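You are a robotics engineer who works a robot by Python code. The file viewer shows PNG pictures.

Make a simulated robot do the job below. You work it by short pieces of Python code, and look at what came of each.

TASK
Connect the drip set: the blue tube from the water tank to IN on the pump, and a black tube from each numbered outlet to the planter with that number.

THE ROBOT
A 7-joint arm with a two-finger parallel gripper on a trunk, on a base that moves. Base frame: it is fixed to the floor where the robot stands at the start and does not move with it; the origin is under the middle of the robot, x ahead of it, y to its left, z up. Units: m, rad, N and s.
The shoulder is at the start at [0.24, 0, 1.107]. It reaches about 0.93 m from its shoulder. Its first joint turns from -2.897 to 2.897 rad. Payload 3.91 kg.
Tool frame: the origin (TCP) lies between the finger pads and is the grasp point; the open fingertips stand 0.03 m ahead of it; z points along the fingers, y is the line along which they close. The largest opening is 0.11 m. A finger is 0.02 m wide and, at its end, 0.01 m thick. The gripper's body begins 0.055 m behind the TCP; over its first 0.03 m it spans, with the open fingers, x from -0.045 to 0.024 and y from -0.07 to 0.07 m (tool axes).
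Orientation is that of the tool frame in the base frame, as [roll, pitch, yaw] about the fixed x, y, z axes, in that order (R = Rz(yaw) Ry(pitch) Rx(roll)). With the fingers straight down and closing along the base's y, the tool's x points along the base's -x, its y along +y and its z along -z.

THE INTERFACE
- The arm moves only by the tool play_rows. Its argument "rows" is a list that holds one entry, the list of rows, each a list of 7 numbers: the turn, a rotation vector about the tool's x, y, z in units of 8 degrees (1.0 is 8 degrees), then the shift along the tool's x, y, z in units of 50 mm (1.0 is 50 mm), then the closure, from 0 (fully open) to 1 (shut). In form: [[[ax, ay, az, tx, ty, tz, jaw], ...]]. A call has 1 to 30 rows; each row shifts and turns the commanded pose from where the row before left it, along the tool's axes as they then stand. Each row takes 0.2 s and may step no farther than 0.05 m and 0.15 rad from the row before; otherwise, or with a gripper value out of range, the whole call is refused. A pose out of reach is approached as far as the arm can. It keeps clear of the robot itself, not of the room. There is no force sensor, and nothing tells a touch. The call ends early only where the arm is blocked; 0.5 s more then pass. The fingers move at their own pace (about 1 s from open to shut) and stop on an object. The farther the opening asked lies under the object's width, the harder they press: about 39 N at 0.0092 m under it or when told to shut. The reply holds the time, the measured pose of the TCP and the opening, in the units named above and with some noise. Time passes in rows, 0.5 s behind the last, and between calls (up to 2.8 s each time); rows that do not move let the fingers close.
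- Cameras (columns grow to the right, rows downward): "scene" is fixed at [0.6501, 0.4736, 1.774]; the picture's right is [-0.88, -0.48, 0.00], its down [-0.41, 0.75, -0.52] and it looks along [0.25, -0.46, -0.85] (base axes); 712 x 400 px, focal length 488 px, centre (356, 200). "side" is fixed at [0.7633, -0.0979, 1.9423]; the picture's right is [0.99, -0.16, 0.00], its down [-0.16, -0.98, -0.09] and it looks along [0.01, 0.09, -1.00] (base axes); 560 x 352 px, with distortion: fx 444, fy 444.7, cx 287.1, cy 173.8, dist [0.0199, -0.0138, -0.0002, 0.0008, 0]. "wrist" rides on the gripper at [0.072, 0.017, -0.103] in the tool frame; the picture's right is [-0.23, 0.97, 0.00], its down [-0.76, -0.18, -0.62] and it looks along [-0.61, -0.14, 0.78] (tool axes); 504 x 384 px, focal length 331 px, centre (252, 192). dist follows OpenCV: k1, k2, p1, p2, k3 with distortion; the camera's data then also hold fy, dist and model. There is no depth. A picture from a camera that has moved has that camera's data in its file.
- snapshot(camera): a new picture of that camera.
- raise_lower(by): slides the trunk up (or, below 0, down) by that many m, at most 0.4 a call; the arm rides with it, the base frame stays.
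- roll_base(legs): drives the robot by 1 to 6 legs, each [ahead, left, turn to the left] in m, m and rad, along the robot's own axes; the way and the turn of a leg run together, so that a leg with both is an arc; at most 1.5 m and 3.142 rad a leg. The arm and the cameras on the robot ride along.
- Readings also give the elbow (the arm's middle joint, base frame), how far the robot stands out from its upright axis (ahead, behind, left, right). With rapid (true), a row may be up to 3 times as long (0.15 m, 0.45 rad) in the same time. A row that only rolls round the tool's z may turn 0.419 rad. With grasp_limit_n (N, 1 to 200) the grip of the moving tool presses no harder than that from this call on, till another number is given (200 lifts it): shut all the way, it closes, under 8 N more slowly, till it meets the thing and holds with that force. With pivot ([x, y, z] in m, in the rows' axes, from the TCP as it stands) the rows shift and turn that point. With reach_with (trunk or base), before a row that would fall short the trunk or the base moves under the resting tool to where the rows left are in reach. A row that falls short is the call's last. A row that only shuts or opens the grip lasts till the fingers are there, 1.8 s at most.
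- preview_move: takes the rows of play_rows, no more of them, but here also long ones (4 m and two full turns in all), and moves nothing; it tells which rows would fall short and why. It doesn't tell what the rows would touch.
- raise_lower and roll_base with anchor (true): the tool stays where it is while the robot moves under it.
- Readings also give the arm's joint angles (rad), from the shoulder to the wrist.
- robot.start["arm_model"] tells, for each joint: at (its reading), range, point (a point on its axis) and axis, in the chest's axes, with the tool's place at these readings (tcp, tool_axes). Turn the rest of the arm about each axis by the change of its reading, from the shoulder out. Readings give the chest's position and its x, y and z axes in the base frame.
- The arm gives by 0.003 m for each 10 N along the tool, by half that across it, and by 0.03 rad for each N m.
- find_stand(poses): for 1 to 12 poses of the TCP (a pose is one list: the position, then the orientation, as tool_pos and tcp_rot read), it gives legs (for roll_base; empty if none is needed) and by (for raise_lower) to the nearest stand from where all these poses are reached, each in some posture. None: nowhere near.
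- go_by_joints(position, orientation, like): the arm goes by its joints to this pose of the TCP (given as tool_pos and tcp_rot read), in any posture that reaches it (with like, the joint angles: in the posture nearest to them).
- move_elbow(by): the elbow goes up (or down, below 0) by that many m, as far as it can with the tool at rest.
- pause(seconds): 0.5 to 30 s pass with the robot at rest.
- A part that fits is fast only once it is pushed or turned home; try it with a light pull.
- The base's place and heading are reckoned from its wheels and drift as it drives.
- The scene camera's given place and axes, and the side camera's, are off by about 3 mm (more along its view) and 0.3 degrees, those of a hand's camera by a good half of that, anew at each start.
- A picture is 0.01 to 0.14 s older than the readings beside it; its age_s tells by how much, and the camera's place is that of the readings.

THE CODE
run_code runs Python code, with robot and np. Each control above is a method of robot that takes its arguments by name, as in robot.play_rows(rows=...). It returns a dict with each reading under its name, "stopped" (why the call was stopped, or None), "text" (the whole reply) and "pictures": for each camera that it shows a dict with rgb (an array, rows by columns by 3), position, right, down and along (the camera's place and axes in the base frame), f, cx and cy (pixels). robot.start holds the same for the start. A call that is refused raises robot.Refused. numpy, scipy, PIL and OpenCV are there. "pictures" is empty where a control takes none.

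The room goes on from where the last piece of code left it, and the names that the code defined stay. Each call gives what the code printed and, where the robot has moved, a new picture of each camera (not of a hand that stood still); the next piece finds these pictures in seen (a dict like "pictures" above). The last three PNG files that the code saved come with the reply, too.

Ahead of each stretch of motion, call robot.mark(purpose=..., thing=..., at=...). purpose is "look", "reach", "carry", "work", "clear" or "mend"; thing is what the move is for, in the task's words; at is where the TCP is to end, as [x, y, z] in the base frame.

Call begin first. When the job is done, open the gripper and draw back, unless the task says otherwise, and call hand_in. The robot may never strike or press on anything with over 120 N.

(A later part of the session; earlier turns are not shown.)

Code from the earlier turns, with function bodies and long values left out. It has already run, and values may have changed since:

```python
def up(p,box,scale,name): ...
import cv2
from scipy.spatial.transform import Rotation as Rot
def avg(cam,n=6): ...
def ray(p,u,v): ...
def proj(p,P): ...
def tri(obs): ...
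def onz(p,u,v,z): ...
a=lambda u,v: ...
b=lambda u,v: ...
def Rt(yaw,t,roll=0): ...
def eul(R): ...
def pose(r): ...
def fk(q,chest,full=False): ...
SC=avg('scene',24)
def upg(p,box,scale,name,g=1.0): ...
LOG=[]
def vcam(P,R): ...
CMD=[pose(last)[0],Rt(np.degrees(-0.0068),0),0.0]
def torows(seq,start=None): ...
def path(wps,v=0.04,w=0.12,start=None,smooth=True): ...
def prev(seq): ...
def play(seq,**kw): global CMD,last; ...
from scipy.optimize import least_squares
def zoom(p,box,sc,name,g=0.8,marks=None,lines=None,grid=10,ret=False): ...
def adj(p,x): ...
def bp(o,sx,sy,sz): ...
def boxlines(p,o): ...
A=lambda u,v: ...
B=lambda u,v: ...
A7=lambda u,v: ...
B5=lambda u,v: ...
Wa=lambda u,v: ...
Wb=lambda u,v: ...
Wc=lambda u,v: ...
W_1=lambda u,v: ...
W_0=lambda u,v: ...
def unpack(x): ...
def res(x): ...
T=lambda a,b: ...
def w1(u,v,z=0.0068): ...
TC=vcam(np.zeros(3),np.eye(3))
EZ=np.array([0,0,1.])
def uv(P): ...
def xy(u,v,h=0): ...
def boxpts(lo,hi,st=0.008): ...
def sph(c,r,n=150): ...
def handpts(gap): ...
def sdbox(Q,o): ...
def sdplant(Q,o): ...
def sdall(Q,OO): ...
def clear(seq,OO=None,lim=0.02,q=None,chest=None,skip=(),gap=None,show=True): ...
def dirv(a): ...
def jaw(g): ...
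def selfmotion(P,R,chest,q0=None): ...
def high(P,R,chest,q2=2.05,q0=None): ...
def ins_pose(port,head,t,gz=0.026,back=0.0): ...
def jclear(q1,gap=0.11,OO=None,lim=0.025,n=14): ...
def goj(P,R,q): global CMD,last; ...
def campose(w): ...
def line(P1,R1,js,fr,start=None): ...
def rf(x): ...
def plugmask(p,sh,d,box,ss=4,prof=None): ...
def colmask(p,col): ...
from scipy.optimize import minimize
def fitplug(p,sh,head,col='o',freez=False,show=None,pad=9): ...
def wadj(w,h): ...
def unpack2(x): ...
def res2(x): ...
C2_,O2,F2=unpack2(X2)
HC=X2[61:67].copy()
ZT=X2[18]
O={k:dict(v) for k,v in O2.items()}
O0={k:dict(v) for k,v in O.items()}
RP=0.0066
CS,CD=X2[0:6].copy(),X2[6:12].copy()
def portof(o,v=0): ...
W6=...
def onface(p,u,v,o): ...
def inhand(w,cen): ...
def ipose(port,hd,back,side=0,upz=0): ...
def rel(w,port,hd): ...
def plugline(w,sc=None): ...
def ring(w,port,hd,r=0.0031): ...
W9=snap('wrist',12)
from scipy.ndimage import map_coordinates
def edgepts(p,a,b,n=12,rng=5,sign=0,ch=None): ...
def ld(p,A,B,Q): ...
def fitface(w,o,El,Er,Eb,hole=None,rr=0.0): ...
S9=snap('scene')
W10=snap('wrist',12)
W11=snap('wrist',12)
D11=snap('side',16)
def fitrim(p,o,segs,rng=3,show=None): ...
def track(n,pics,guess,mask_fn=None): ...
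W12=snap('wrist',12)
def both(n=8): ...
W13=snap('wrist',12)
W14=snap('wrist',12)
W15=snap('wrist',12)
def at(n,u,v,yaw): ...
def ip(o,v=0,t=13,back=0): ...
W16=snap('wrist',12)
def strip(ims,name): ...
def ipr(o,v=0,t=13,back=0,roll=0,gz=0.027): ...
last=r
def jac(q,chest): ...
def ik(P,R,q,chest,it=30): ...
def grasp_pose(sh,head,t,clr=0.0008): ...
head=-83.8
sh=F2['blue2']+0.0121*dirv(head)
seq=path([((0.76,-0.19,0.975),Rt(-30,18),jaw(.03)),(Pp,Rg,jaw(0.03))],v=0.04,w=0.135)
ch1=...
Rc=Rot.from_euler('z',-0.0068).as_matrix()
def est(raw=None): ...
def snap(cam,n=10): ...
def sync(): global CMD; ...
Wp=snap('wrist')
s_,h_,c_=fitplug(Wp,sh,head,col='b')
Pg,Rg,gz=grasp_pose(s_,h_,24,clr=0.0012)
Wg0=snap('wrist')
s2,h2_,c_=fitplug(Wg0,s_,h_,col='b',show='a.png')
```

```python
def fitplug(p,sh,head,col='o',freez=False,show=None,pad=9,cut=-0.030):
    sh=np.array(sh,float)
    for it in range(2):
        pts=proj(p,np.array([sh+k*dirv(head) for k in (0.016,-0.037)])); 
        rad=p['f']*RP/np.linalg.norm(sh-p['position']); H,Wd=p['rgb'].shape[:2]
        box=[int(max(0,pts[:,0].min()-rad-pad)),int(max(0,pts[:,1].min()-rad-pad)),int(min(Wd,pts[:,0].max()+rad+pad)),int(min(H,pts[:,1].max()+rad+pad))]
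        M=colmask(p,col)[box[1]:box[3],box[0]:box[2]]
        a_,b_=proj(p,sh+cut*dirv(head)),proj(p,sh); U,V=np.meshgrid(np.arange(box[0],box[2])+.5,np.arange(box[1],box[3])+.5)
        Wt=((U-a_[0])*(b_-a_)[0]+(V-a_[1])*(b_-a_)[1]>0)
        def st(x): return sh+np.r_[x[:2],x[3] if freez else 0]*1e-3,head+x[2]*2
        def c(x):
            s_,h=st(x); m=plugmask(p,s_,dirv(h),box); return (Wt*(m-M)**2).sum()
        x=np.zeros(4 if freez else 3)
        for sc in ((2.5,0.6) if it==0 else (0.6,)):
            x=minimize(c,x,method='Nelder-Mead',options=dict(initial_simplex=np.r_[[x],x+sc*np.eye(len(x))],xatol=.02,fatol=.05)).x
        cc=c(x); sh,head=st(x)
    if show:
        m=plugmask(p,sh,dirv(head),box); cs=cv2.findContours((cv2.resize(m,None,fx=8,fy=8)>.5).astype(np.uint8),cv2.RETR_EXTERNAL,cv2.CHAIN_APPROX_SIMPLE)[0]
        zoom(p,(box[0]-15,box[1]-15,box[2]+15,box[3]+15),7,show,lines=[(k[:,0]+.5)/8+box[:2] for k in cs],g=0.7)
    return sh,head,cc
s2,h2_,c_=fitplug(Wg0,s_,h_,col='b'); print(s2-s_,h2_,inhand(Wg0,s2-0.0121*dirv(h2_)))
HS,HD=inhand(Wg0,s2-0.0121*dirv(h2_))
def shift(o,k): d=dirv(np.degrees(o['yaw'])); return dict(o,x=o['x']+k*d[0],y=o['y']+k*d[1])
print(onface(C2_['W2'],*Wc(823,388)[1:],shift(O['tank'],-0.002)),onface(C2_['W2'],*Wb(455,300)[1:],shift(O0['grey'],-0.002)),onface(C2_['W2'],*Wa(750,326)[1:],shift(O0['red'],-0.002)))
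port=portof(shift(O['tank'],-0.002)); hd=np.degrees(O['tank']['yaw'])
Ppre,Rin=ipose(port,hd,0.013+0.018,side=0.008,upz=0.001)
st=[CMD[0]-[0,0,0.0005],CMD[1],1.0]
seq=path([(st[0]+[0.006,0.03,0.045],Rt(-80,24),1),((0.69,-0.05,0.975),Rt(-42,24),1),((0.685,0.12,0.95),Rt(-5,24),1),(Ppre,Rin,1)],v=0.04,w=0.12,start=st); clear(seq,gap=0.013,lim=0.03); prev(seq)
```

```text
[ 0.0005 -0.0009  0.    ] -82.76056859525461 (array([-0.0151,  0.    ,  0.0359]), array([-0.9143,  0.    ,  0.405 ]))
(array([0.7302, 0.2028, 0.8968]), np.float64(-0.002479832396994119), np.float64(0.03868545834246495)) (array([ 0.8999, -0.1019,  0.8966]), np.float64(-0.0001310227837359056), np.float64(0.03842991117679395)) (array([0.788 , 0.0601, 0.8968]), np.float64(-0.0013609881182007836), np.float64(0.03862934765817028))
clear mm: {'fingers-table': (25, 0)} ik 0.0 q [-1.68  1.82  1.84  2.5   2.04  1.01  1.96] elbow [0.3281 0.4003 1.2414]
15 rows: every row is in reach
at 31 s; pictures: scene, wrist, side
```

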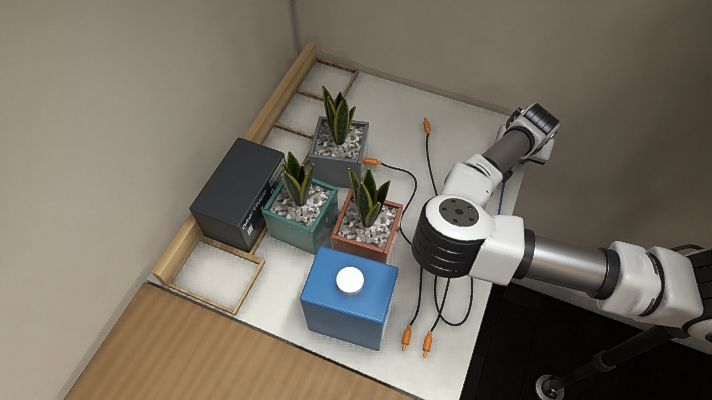

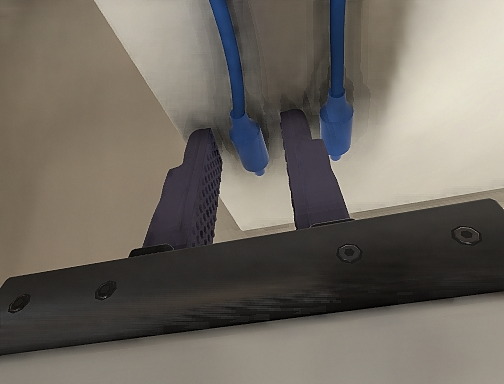

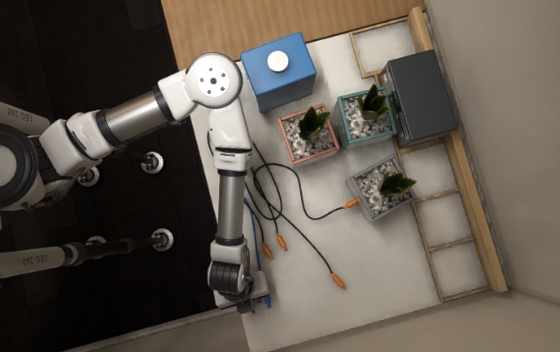

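```python
play([(st[0],st[1],1.0)]); Wg=snap('wrist'); sync()
HS,HD=inhand(Wg,s2-0.0121*dirv(h2_)); print(HS,HD)
zoom(Wg,(190,80,330,220),6,'a.png',g=0.6,lines=plugline(Wg))
if 0.010<last['finger_gap']<0.015:
    Ppre,Rin=ipose(port,hd,0.013+0.018,side=0.007,upz=0.001)
    seq=path([(CMD[0]+[0.006,0.03,0.045],Rt(-80,24),1),((0.69,-0.05,0.975),Rt(-42,24),1),((0.685,0.12,0.95),Rt(-5,24),1),(Ppre,Rin,1)],v=0.04,w=0.12)
    robot.mark(purpose="carry",thing="blue tube to the water tank",at=Ppre.tolist())
    play(seq); Wa1=snap('wrist'); sync(); rel(Wa1,port,hd)
    zoom(Wa1,(190,80,330,240),7,'b.png',g=0.6,lines=plugline(Wa1)+[ring(Wa1,port,hd)])
```

```text
t 31.5 pos [ 0.643  -0.2754  0.8914] err mm [-2.6  0.5  0.4] rot err deg [ 0.06 -0.05  0.01] gap 0.0127 q [-0.386, 1.67, 1.861, 2.187, 1.841, 0.892, 2.702] elbow [0.681, 0.1509, 1.1854] stopped None
sync mm [-2.1  0.2  0.4] deg [ 0.03 -0.   -0.06] src [[-0.8, 0.6, -0.4], [-0.5, 0.8, -1.8]]
[-0.0155 -0.      0.036 ] [-0.9145 -0.      0.4045]
t 35.0 pos [0.6698 0.1999 0.9247] err mm [ 0.  -0.3 -0.6] rot err deg [-0.33 -0.1  -0.07] gap 0.0127 q [-1.695, 1.819, 1.831, 2.505, 2.039, 1.016, 1.963] elbow [0.3277, 0.3992, 1.239] stopped None
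sync mm [-0.  -0.1  0.1] deg [-0.25 -0.12 -0.14] src [[-0.2, -0.6, -1.5], [-1.4, -1.4, -1.7]]
nose tip from hole mm: along -18.0 left 6.7 up 1.2 | heading err -0.14 pitch 0.07
at 37 s; pictures: scene, wrist, side, a.png, b.png
```

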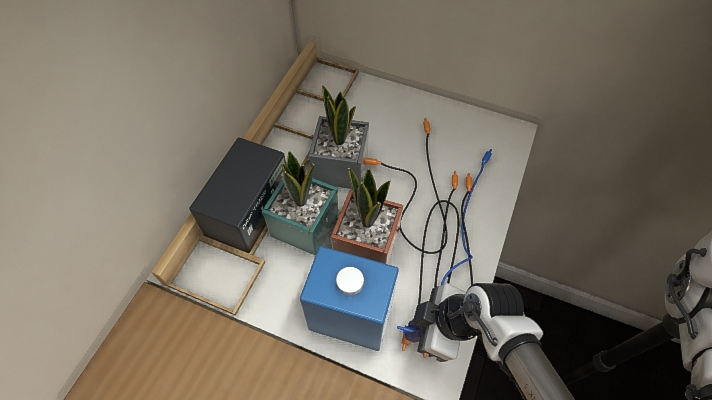

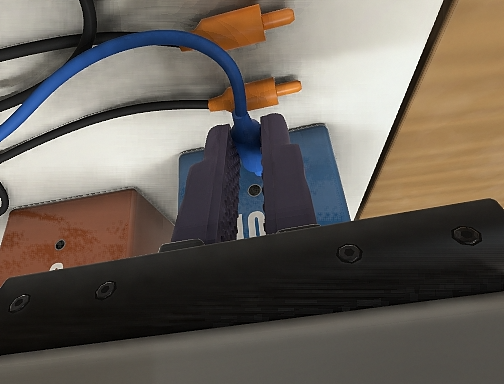

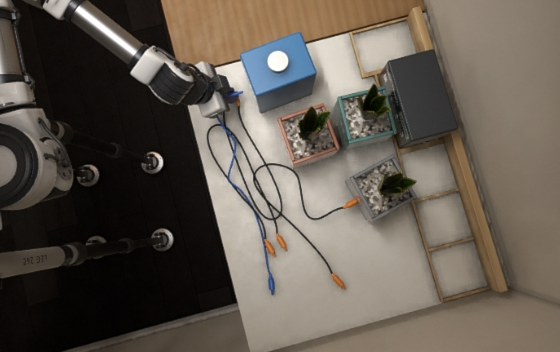

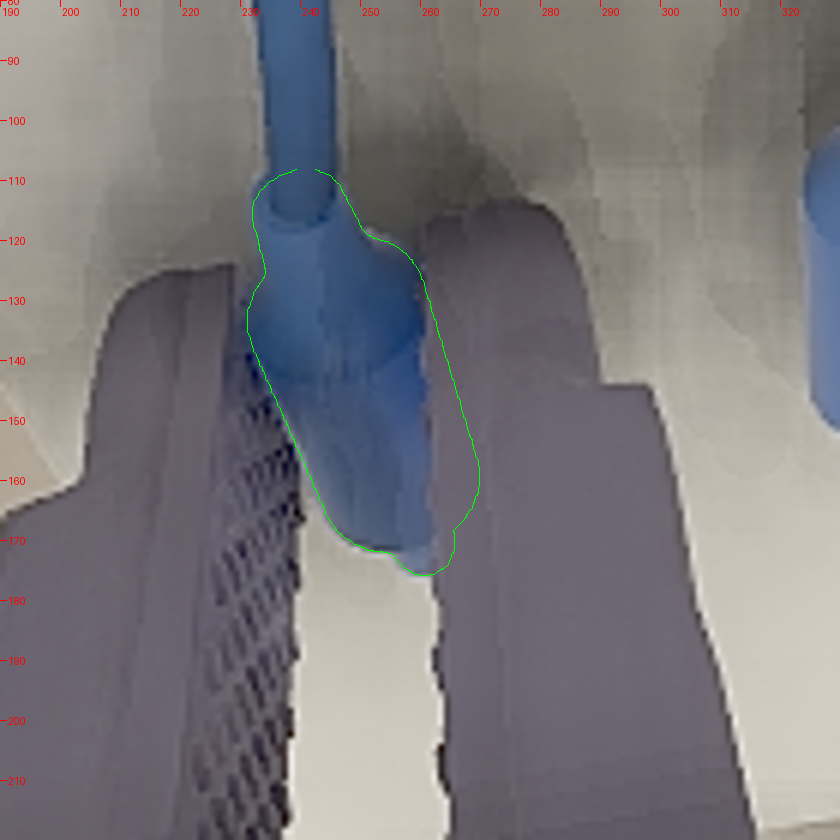

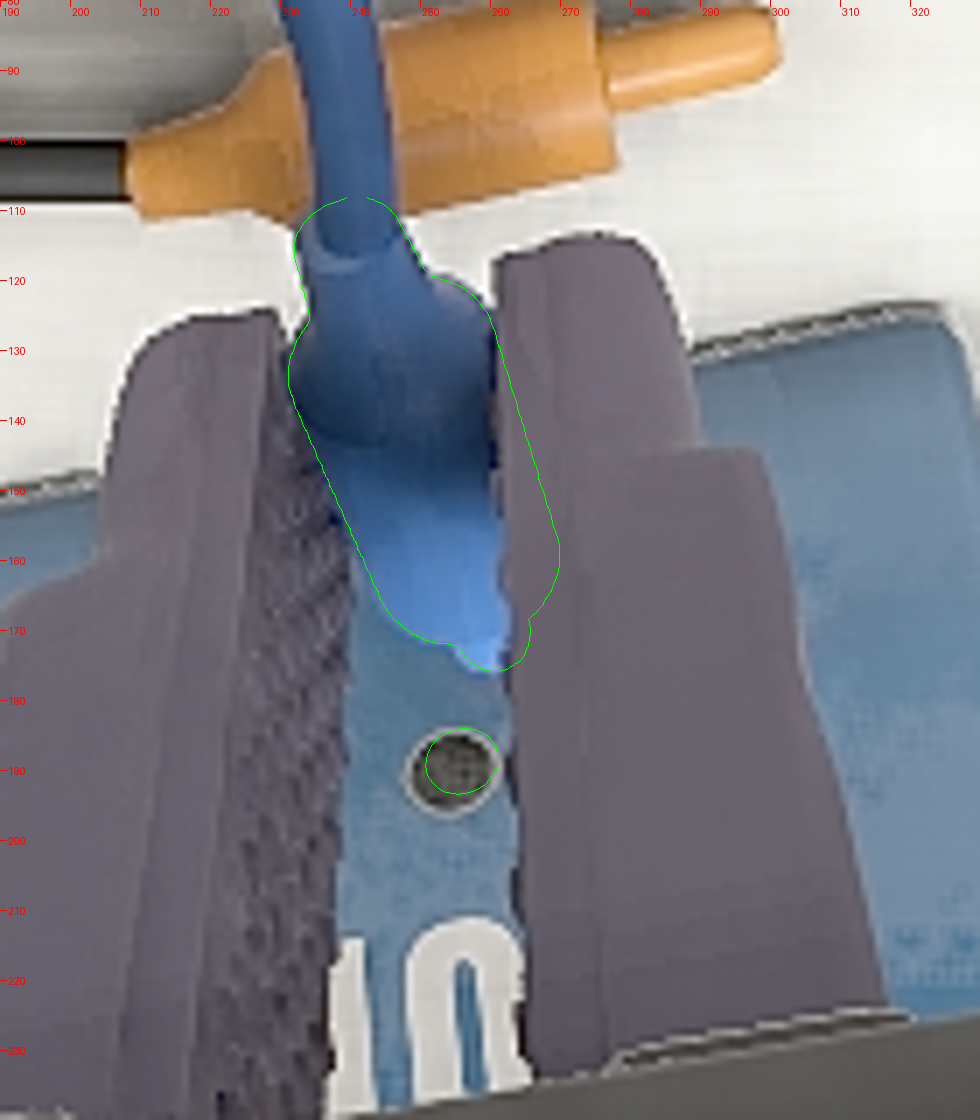

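```python
def holefit(p,uv0,r=8,show=None):
    x=np.asarray(p['rgb'],float).mean(2); u0,v0=uv0; ang=np.linspace(0,2*np.pi,32,endpoint=False); pts=[]
    for it in range(2):
        pts=[]
        for a_ in ang:
            rr=np.arange(1.5,r,.1); pr=map_coordinates(x,[v0+rr*np.sin(a_)-.5,u0+rr*np.cos(a_)-.5],order=3,prefilter=False)
            k=rr[np.argmax(np.gradient(pr))]; pts.append([u0+k*np.cos(a_),v0+k*np.sin(a_)])
        (u0,v0),ax_,_=cv2.fitEllipse(np.array(pts,np.float32))
    return np.array([u0,v0]),ax_
ht=holefit(Wa1,(254.5,190.2)); hr=holefit(Wa1,(60,245)); print(ht,hr)
w2=C2_['W2']; print(holefit(w2,Wc(823,388)[1:],6),holefit(w2,Wa(750,326)[1:],6))
print('tank',tri([(Wa1,*ht[0]),(w2,*holefit(w2,Wc(823,388)[1:],6)[0])]),port)
print('red',tri([(Wa1,*hr[0]),(w2,*holefit(w2,Wa(750,326)[1:],6)[0])]),portof(shift(O['red'],-.002)))
print(onface(Wa1,*ht[0],shift(O['tank'],-.002)))
zoom(Wa1,(0,90,400,270),3,'a.png',g=0.7,lines=boxlines(Wa1,O['tank'])+boxlines(Wa1,O['red']))
Da=snap('side'); zoom(Da,(190,70,370,320),4,'b.png',g=0.7)
```

```text
(array([254.5549, 190.3178]), (10.135933876037598, 11.657709121704102)) (array([ 60.107, 244.875]), (6.823125839233398, 9.850504875183105))
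(array([481.4762, 113.1417]), (4.177516460418701, 6.308902740478516)) (array([337.2471, 126.5904]), (4.8619208335876465, 6.367105960845947))
tank (array([0.7312, 0.2043, 0.897 ]), [array([-0.3, -1.3]), array([-0. ,  0.8])]) [0.7297 0.2052 0.8977]
red (array([0.7885, 0.0605, 0.8976]), [array([-0.3, -1.3]), array([0., 1.])]) [0.7878 0.0615 0.8977]
(array([0.7299, 0.2043, 0.8986]), np.float64(-0.0009303292685127395), np.float64(0.04040477733342129))
at 37 s; pictures: a.png, b.png
```

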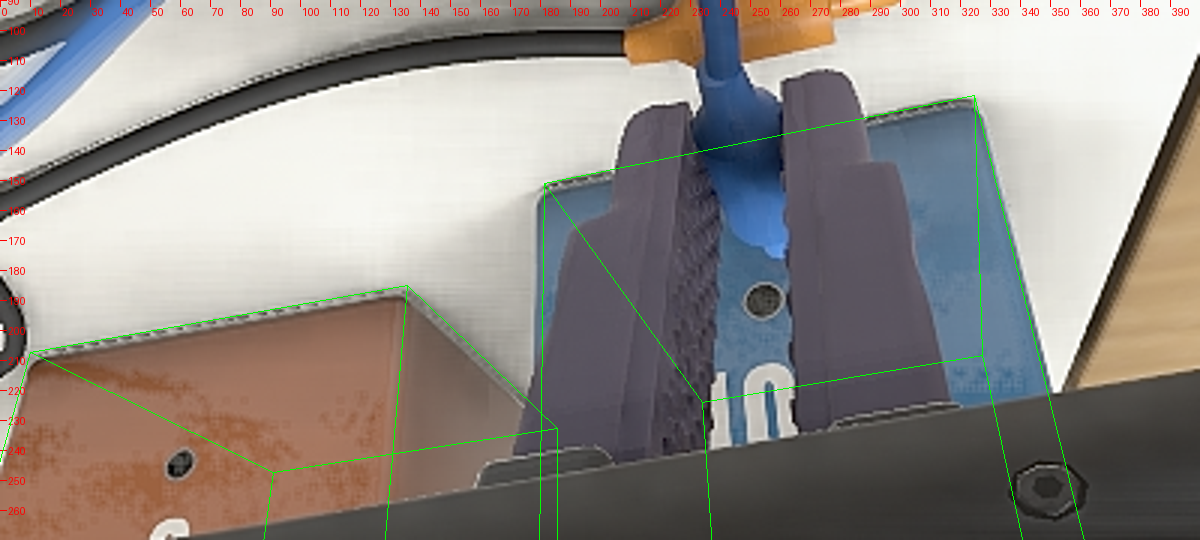

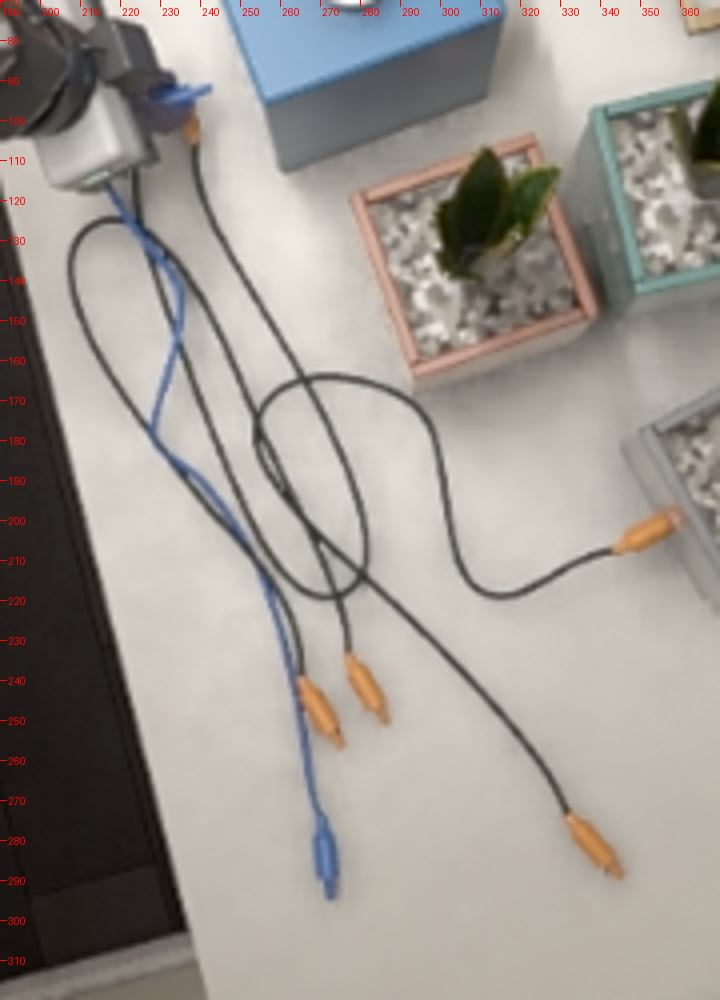

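```python
port=np.array([0.7303,0.2043,0.8982])
P1,R1=ipose(port,hd,0.013+0.003)
robot.mark(purpose="carry",thing="blue tube to the water tank",at=P1.tolist())
play(line(P1,R1,1,[.35,.7,.92,1])); Wb1=snap('wrist'); sync(); rel(Wb1,port,hd)
zoom(Wb1,(235,155,280,225),14,'a.png',g=0.6,lines=plugline(Wb1)+[ring(Wb1,port,hd,0.0033)],grid=5)
```

```text
t 38.5 pos [0.6877 0.195  0.9242] err mm [ 1.3 -0.4 -0.7] rot err deg [0.33 0.09 0.4 ] gap 0.0127 q [-1.628, 1.798, 1.833, 2.463, 2.042, 1.049, 1.937] elbow [0.3514, 0.4023, 1.2337] stopped None
sync mm [ 0.9  0.1 -1.3] deg [0.22 0.12 0.39] src [[0.5, -0.8, 0.8], [-0.3, -0.2, -0.3]]
nose tip from hole mm: along -2.1 left 0.3 up -1.4 | heading err 0.39 pitch -0.07
at 39 s; pictures: scene, wrist, side, a.png
```

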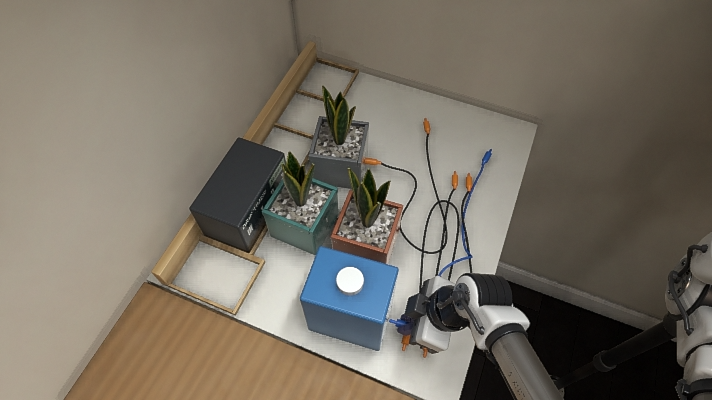

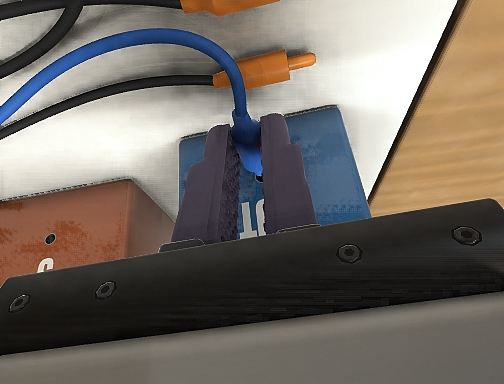

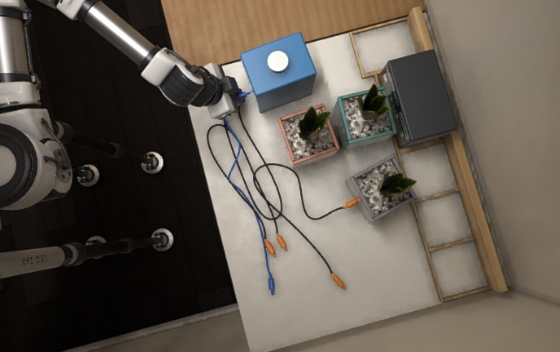

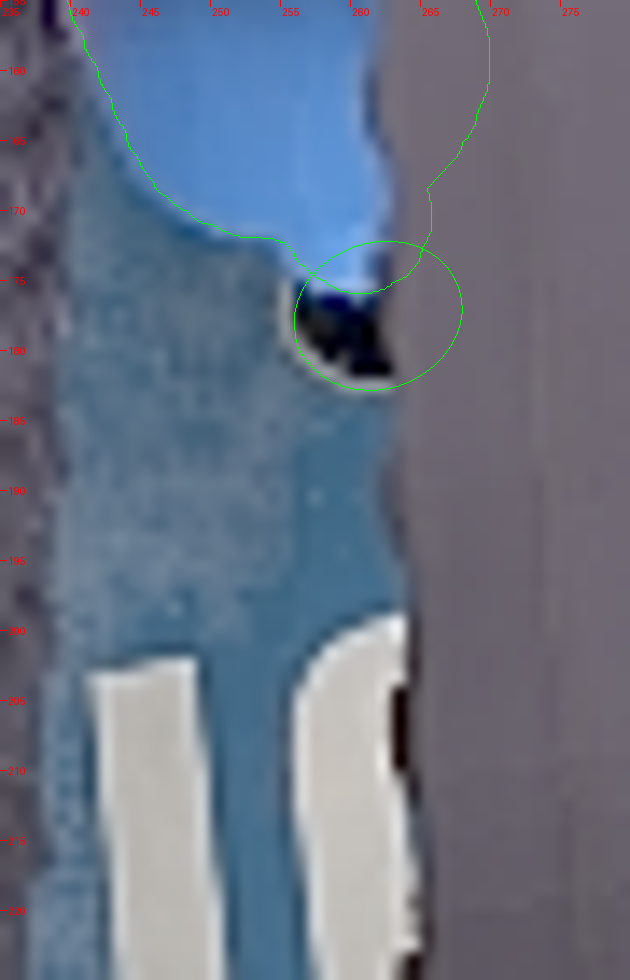

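```python
P0=CMD[0].copy(); R0=Rot.from_euler('z',np.radians(-0.3)).as_matrix()@CMD[1]; f=dirv(hd); l=dirv(hd+90); corr=-0.0002*l+[0,0,0.0014]
seq=[(P0+corr+k*f,R0,1) for k in (0.001,0.004,0.008,0.012,0.016,0.019)]
robot.mark(purpose="work",thing="press the blue plug into the water tank",at=seq[-1][0].tolist())
play(seq); Wc1=snap('wrist',12); e=Wc1['P']-CMD[0]; print('dev along,left,up',e@f,e@l,e[2]); rel(Wc1,port,hd)
zoom(Wc1,(225,155,280,225),14,'a.png',g=0.6,lines=plugline(Wc1)+[ring(Wc1,port,hd,0.0033)],grid=5)
zoom(Wc1,(140,70,420,260),4,'b.png',g=0.6,lines=boxlines(Wc1,O['tank']))
O['tank']=track('tank',both(),O['tank'])
```

```text
t 40.1 pos [0.7025 0.1978 0.9257] err mm [-3.5 -1.3  0.7] rot err deg [-0.12  0.63 -0.02] gap 0.0127 q [-1.592, 1.801, 1.827, 2.412, 2.004, 1.045, 1.967] elbow [0.3637, 0.4016, 1.2361] stopped None
dev along,left,up -0.003994110702157444 0.00017137633654630045 6.680061079444854e-05
nose tip from hole mm: along 12.6 left 0.1 up -0.3 | heading err 0.06 pitch -0.69
tank xy [0.7998 0.2193] uv [-0.2441  0.1347] yaw 11.6 moved mm 1.0 turned 0.1
at 40 s; pictures: scene, wrist, side, a.png, b.png
```

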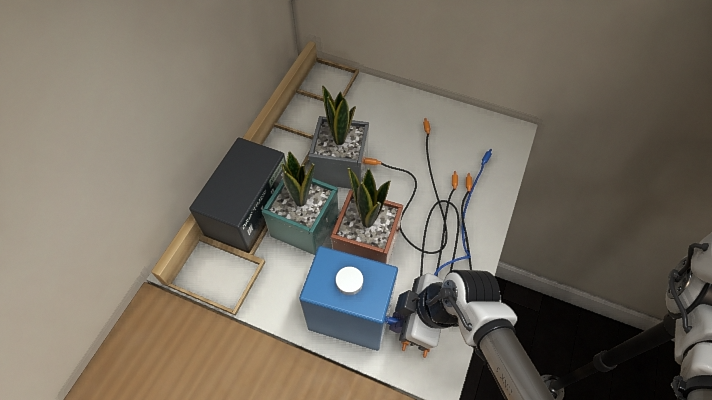

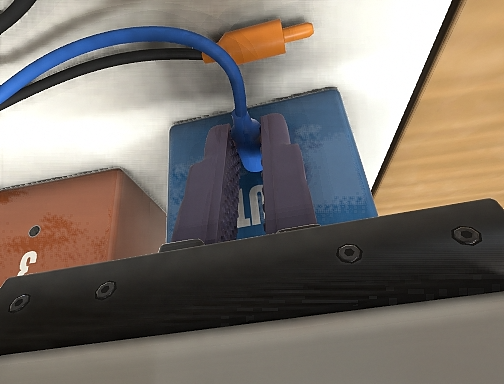

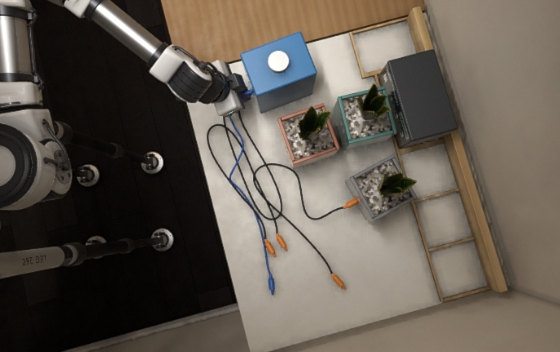

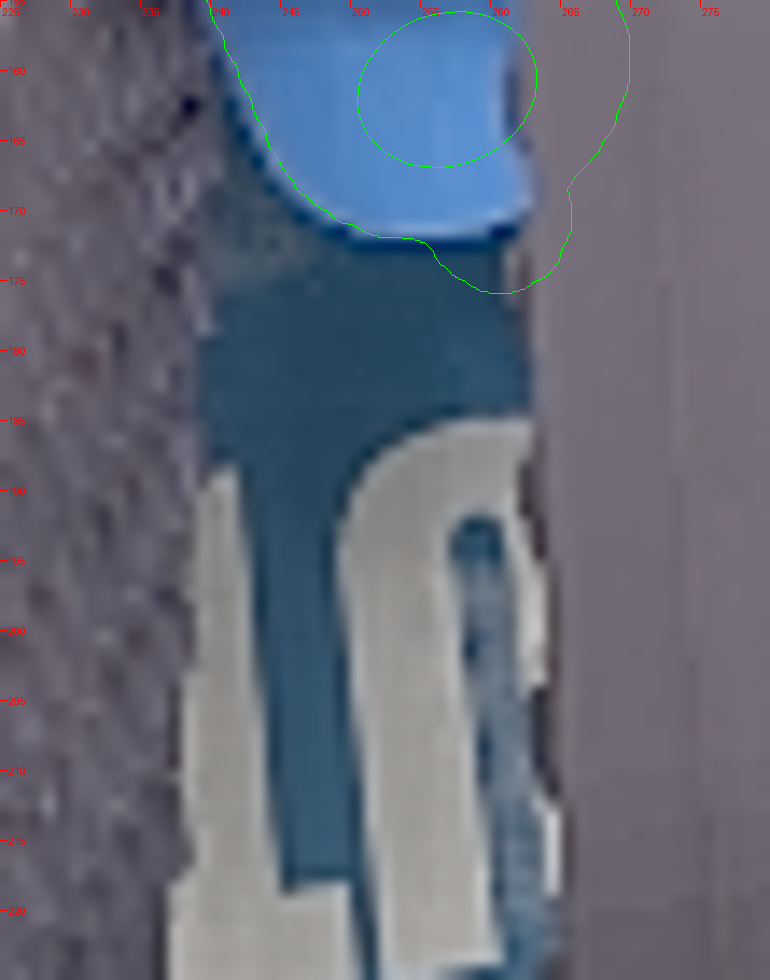

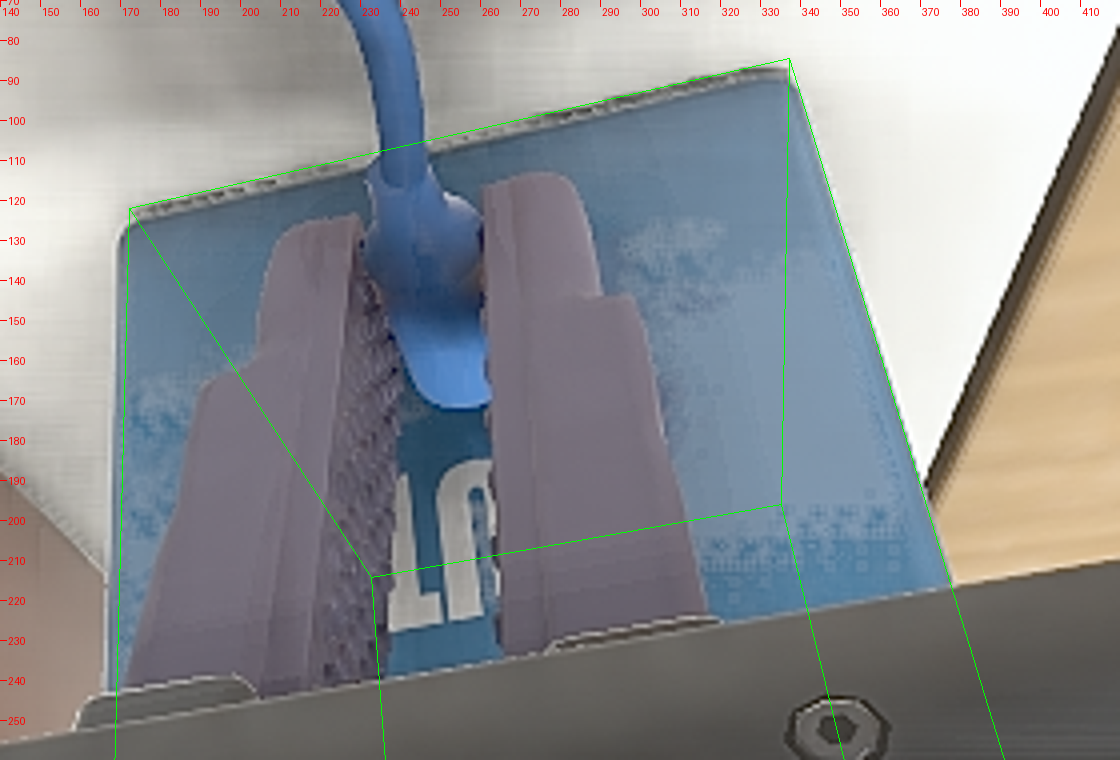

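```python
def labeloff(w,hole_px,lab_px,port,hd):
    n=dirv(hd)
    def on(px): q,d=ray(w,*px); return q+d*((port-q)@n)/(d@n)
    d=on(lab_px)-on(hole_px); return d@dirv(hd+90),d[2]
def seatgap(w,off,lab_px,hd,hs=None):
    S=w['P']+w['R']@(HS if hs is None else hs); 
    def r(x): return proj(w,S+x[0]*dirv(hd)+(off[0]+x[1])*dirv(hd+90)+off[1]*EZ)-lab_px
    return np.round(least_squares(r,[0,0],x_scale=1e-3).x*1e3,2)
hs_g=np.array([-0.0148,0,0.0297]); offg=labeloff(W6,(258.7,203.3),(251.0,224.8),np.array([0.8999,-0.1019,0.8966]),17.5); print(offg)
for w_,px in [(W9,(254.8,205.8)),(W10,(250,196)),(W11,(250,194.7)),(W12,(250,194)),(W13,(247.7,188.4)),(W14,(248,189)),(W15,(248,189.5)),(W16,(248,189.2))]: print(seatgap(w_,offg,px,17.5,hs_g),end=' ')
offt=labeloff(Wa1,ht[0],(242.3,213.2),port,hd); print(offt)
print(seatgap(Wb1,offt,(249,201.8),hd),seatgap(Wc1,offt,(242,188),hd))
strip([zoom(Wa1,(228,180,270,225),14,'',g=0.6,grid=5,ret=True),zoom(Wc1,(228,160,270,205),14,'',g=0.6,grid=5,ret=True)],'a.png')
```

```text
(np.float64(-0.005163308253708585), np.float64(0.013700251617964732))
[12.8   0.66] [4.65 0.15] [3.7  0.38] [3.24 0.48] [-1.02  0.41] [-0.74  0.43] [-0.25  0.32] [-0.37  0.37] (np.float64(-0.008487094625922596), np.float64(0.013283342754705996))
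[17.39 -0.59] [ 1.31 -0.63]
at 40 s; pictures: a.png
```

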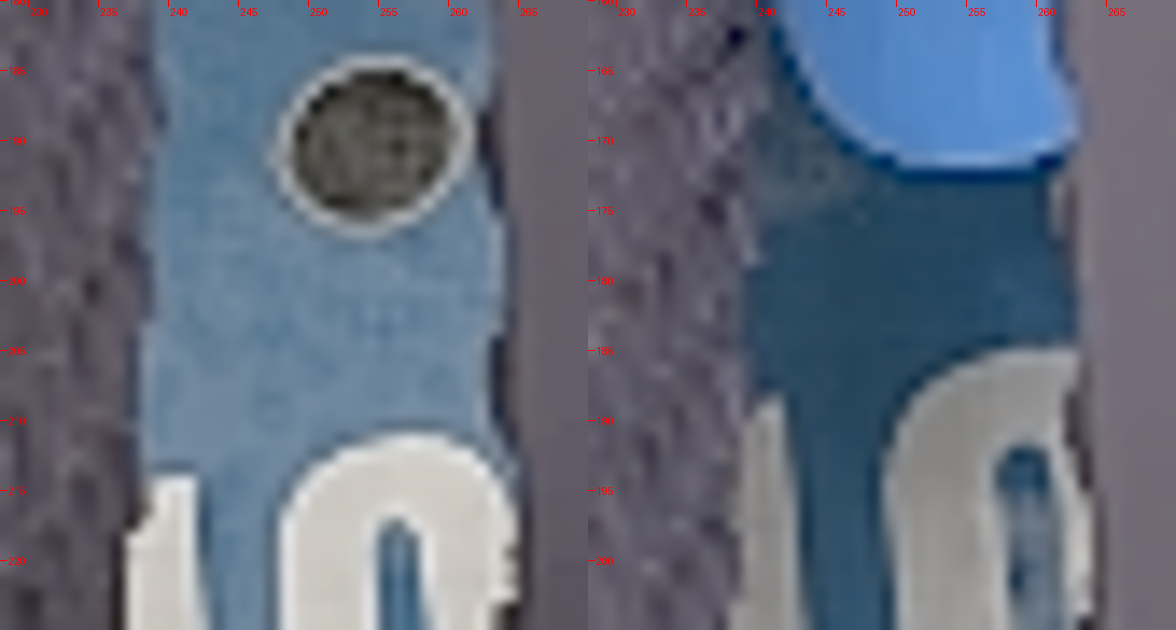

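```python
P0=CMD[0].copy(); R0=CMD[1].copy()
seq=[(P0+k*f,R0,1) for k in (0.002,0.004,0.0055)]
robot.mark(purpose="work",thing="press the blue plug home in the water tank",at=seq[-1][0].tolist())
play(seq); Wd1=snap('wrist',12); e=Wd1['P']-CMD[0]; print('dev along,left,up',e@f,e@l,e[2]); rel(Wd1,port,hd)
strip([zoom(w_,(228,160,270,205),14,'',g=0.6,grid=5,ret=True) for w_ in (Wc1,Wd1)],'a.png')
O['tank']=track('tank',both(),O['tank'])
```

```text
t 40.9 pos [0.7071 0.1983 0.9242] err mm [-4.3 -1.9 -0.8] rot err deg [-0.15  0.74 -0.02] gap 0.0127 q [-1.583, 1.799, 1.827, 2.398, 1.993, 1.042, 1.976] elbow [0.3681, 0.4009, 1.2357] stopped None
dev along,left,up -0.004979899041867039 -0.0014395172187557316 -0.0003373975641293159
nose tip from hole mm: along 17.0 left -1.6 up -0.8 | heading err 0.01 pitch -0.84
tank xy [0.8021 0.2195] uv [-0.2417  0.1348] yaw 11.6 moved mm 3.3 turned 0.1
at 41 s; pictures: scene, wrist, side, a.png
```

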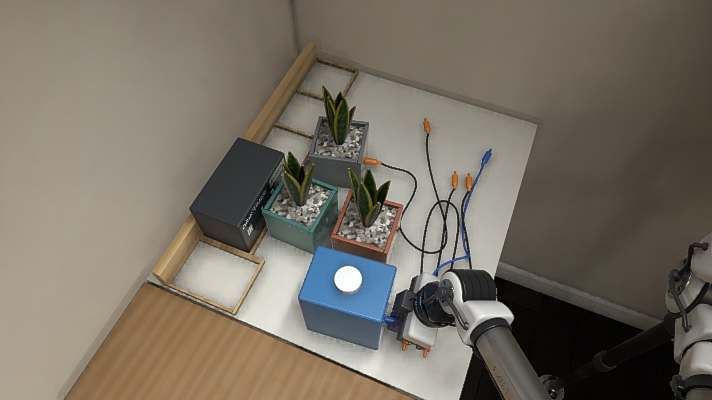

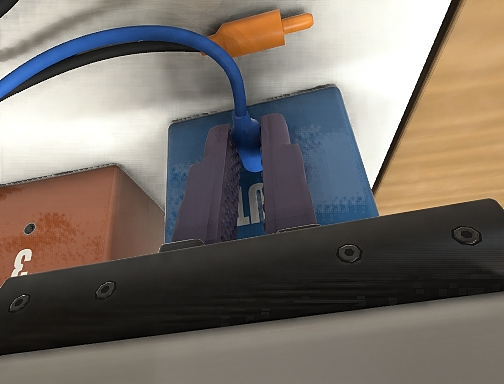

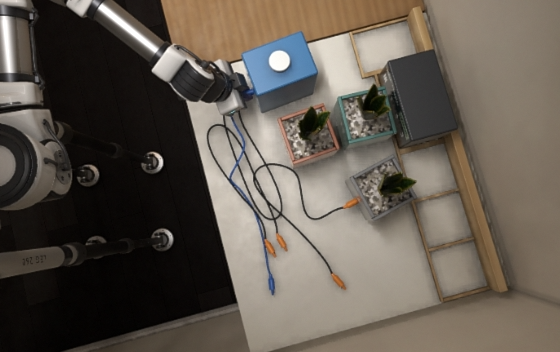

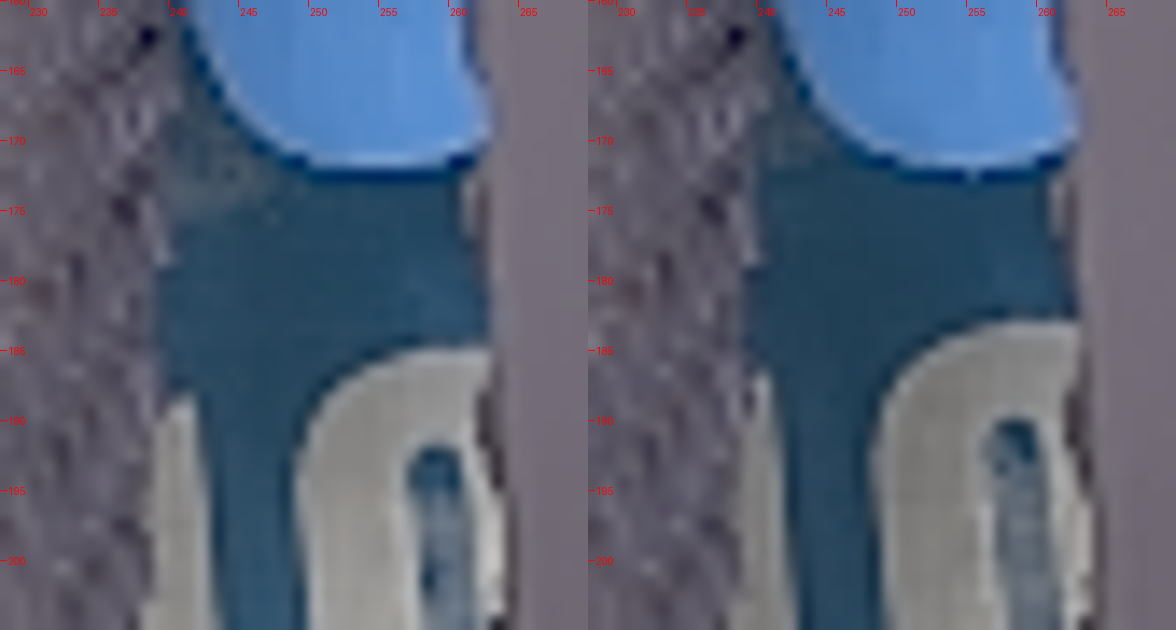

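```python
P0=CMD[0].copy(); R0=CMD[1].copy()
seq=[(P0+k*f,R0,1) for k in (0.004,0.008)]
play(seq); We1=snap('wrist',12); e=We1['P']-CMD[0]; print('dev along,left,up',e@f,e@l,e[2]); rel(We1,port,hd)
O['tank']=track('tank',both(),O['tank'])
P0=CMD[0].copy()
seq=[(P0-k*f,R0,1) for k in (0.004,0.0075)]
robot.mark(purpose="work",thing="light pull on the blue plug in the water tank",at=seq[-1][0].tolist())
play(seq); Wf1=snap('wrist',12); e=Wf1['P']-CMD[0]; print('dev along,left,up',e@f,e@l,e[2]); rel(Wf1,port,hd)
strip([zoom(w_,(235,165,268,205),13,'',g=0.6,grid=5,ret=True) for w_ in (Wc1,Wd1,We1,Wf1)],'a.png')
O['tank']=track('tank',both(),O['tank'])
```

```text
t 41.5 pos [0.7184 0.2007 0.9243] err mm [-0.8 -1.1 -0.7] rot err deg [-0.25  0.72 -0.18] gap 0.0127 q [-1.562, 1.798, 1.826, 2.367, 1.981, 1.037, 1.99] elbow [0.3742, 0.3967, 1.2338] stopped None
dev along,left,up -0.0018267676586498807 -0.0011189791744401303 -0.000200926981293037
nose tip from hole mm: along 28.2 left -1.4 up -0.7 | heading err -0.11 pitch -0.78
tank xy [0.8134 0.2212] uv [-0.2303  0.1353] yaw 11.3 moved mm 14.7 turned -0.1
t 42.5 pos [0.7136 0.1998 0.9233] err mm [ 1.7 -0.5 -1.7] rot err deg [-0.04 -0.06 -0.1 ] gap 0.0127 q [-1.578, 1.796, 1.829, 2.388, 2.011, 1.033, 1.974] elbow [0.3667, 0.3976, 1.2356] stopped None
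dev along,left,up 0.0014998793641012788 0.0001282129711289621 -0.0010504259910074643
nose tip from hole mm: along 24.4 left -0.1 up -0.9 | heading err -0.13 pitch 0.05
tank xy [0.8097 0.2205] uv [-0.2341  0.135 ] yaw 11.3 moved mm 11.0 turned -0.1
at 42 s; pictures: scene, wrist, side, a.png
```

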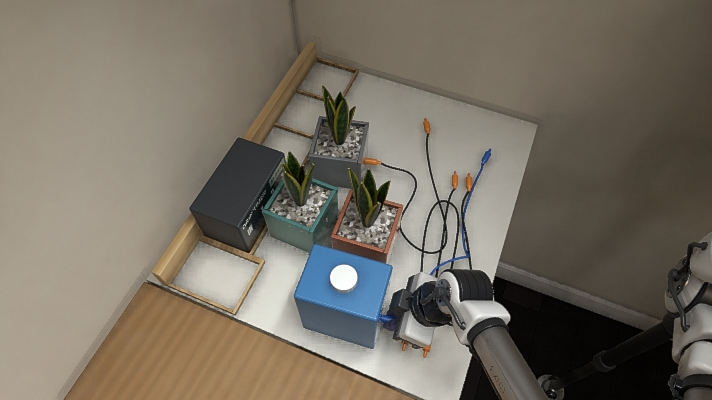

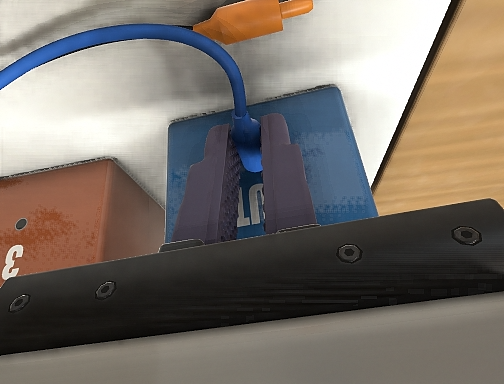

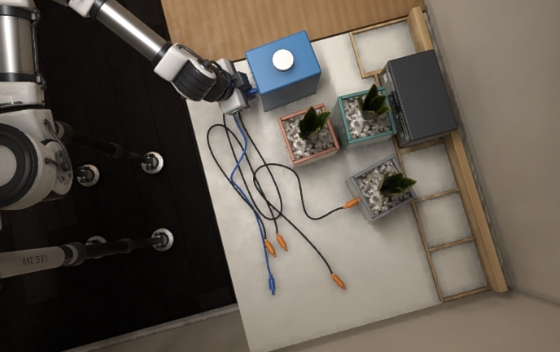

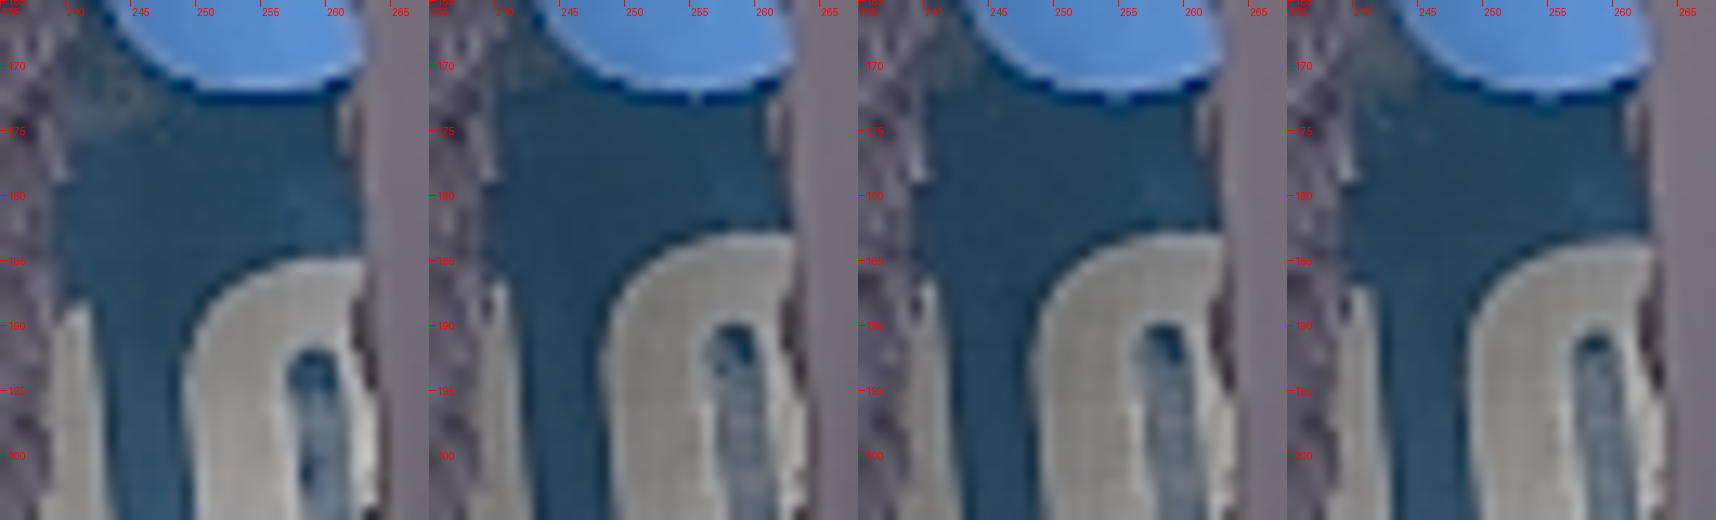

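```python
TCc=adj(TC,HC)
for px in [(499,199),(503,207),(5,272),(0,280),(252,237)]:
    q,d=ray(TCc,*px); print(px,q+d*(-0.055-q[2])/d[2])
S3=snap('scene',12); D3=snap('side',12)
def handlines(p,P,R):
    L=[]
    for lo,hi in [([-.02,-.07,-.085],[.024,.07,-.055]),([-.045,-.016,-.085],[-.01,.016,-.055])]:
        c=lambda i,j,k:proj(p,P+R@np.array([(lo,hi)[i][0],(lo,hi)[j][1],(lo,hi)[k][2]]))
        for i in(0,1):
            for j in(0,1): L+=[[c(i,j,0),c(i,j,1)],[c(i,0,j),c(i,1,j)],[c(0,i,j),c(1,i,j)]]
    return L
zoom(S3,(360,250,520,380),7,'a.png',g=0.55,lines=handlines(S3,Wf1['P'],Wf1['R']))
P16,R16=W16['P'],W16['R']
S0=adj(dict(SC,rgb=np.asarray(seen['scene']['rgb'])),CS)
zoom(S9,(370,70,480,180),9,'b.png',g=0.5,marks=[proj(S9,W9['position'])]+[proj(S9,W9['position']-k*W9['along']) for k in(.01,.02,.03)])
zoom(D11,(280,190,360,250),12,'c.png',g=0.5,marks=[proj(D11,W11['position'])]+[proj(D11,W11['position']-k*W11['along']) for k in(.01,.02,.03)])
```

```text
(499, 199) [ 0.0234  0.0555 -0.055 ]
(503, 207) [ 0.0211  0.0567 -0.055 ]
(5, 272) [ 0.026  -0.0522 -0.055 ]
(0, 280) [ 0.0236 -0.0555 -0.055 ]
(252, 237) [ 0.0241  0.0068 -0.055 ]
at 42 s; pictures: a.png, b.png, c.png
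```

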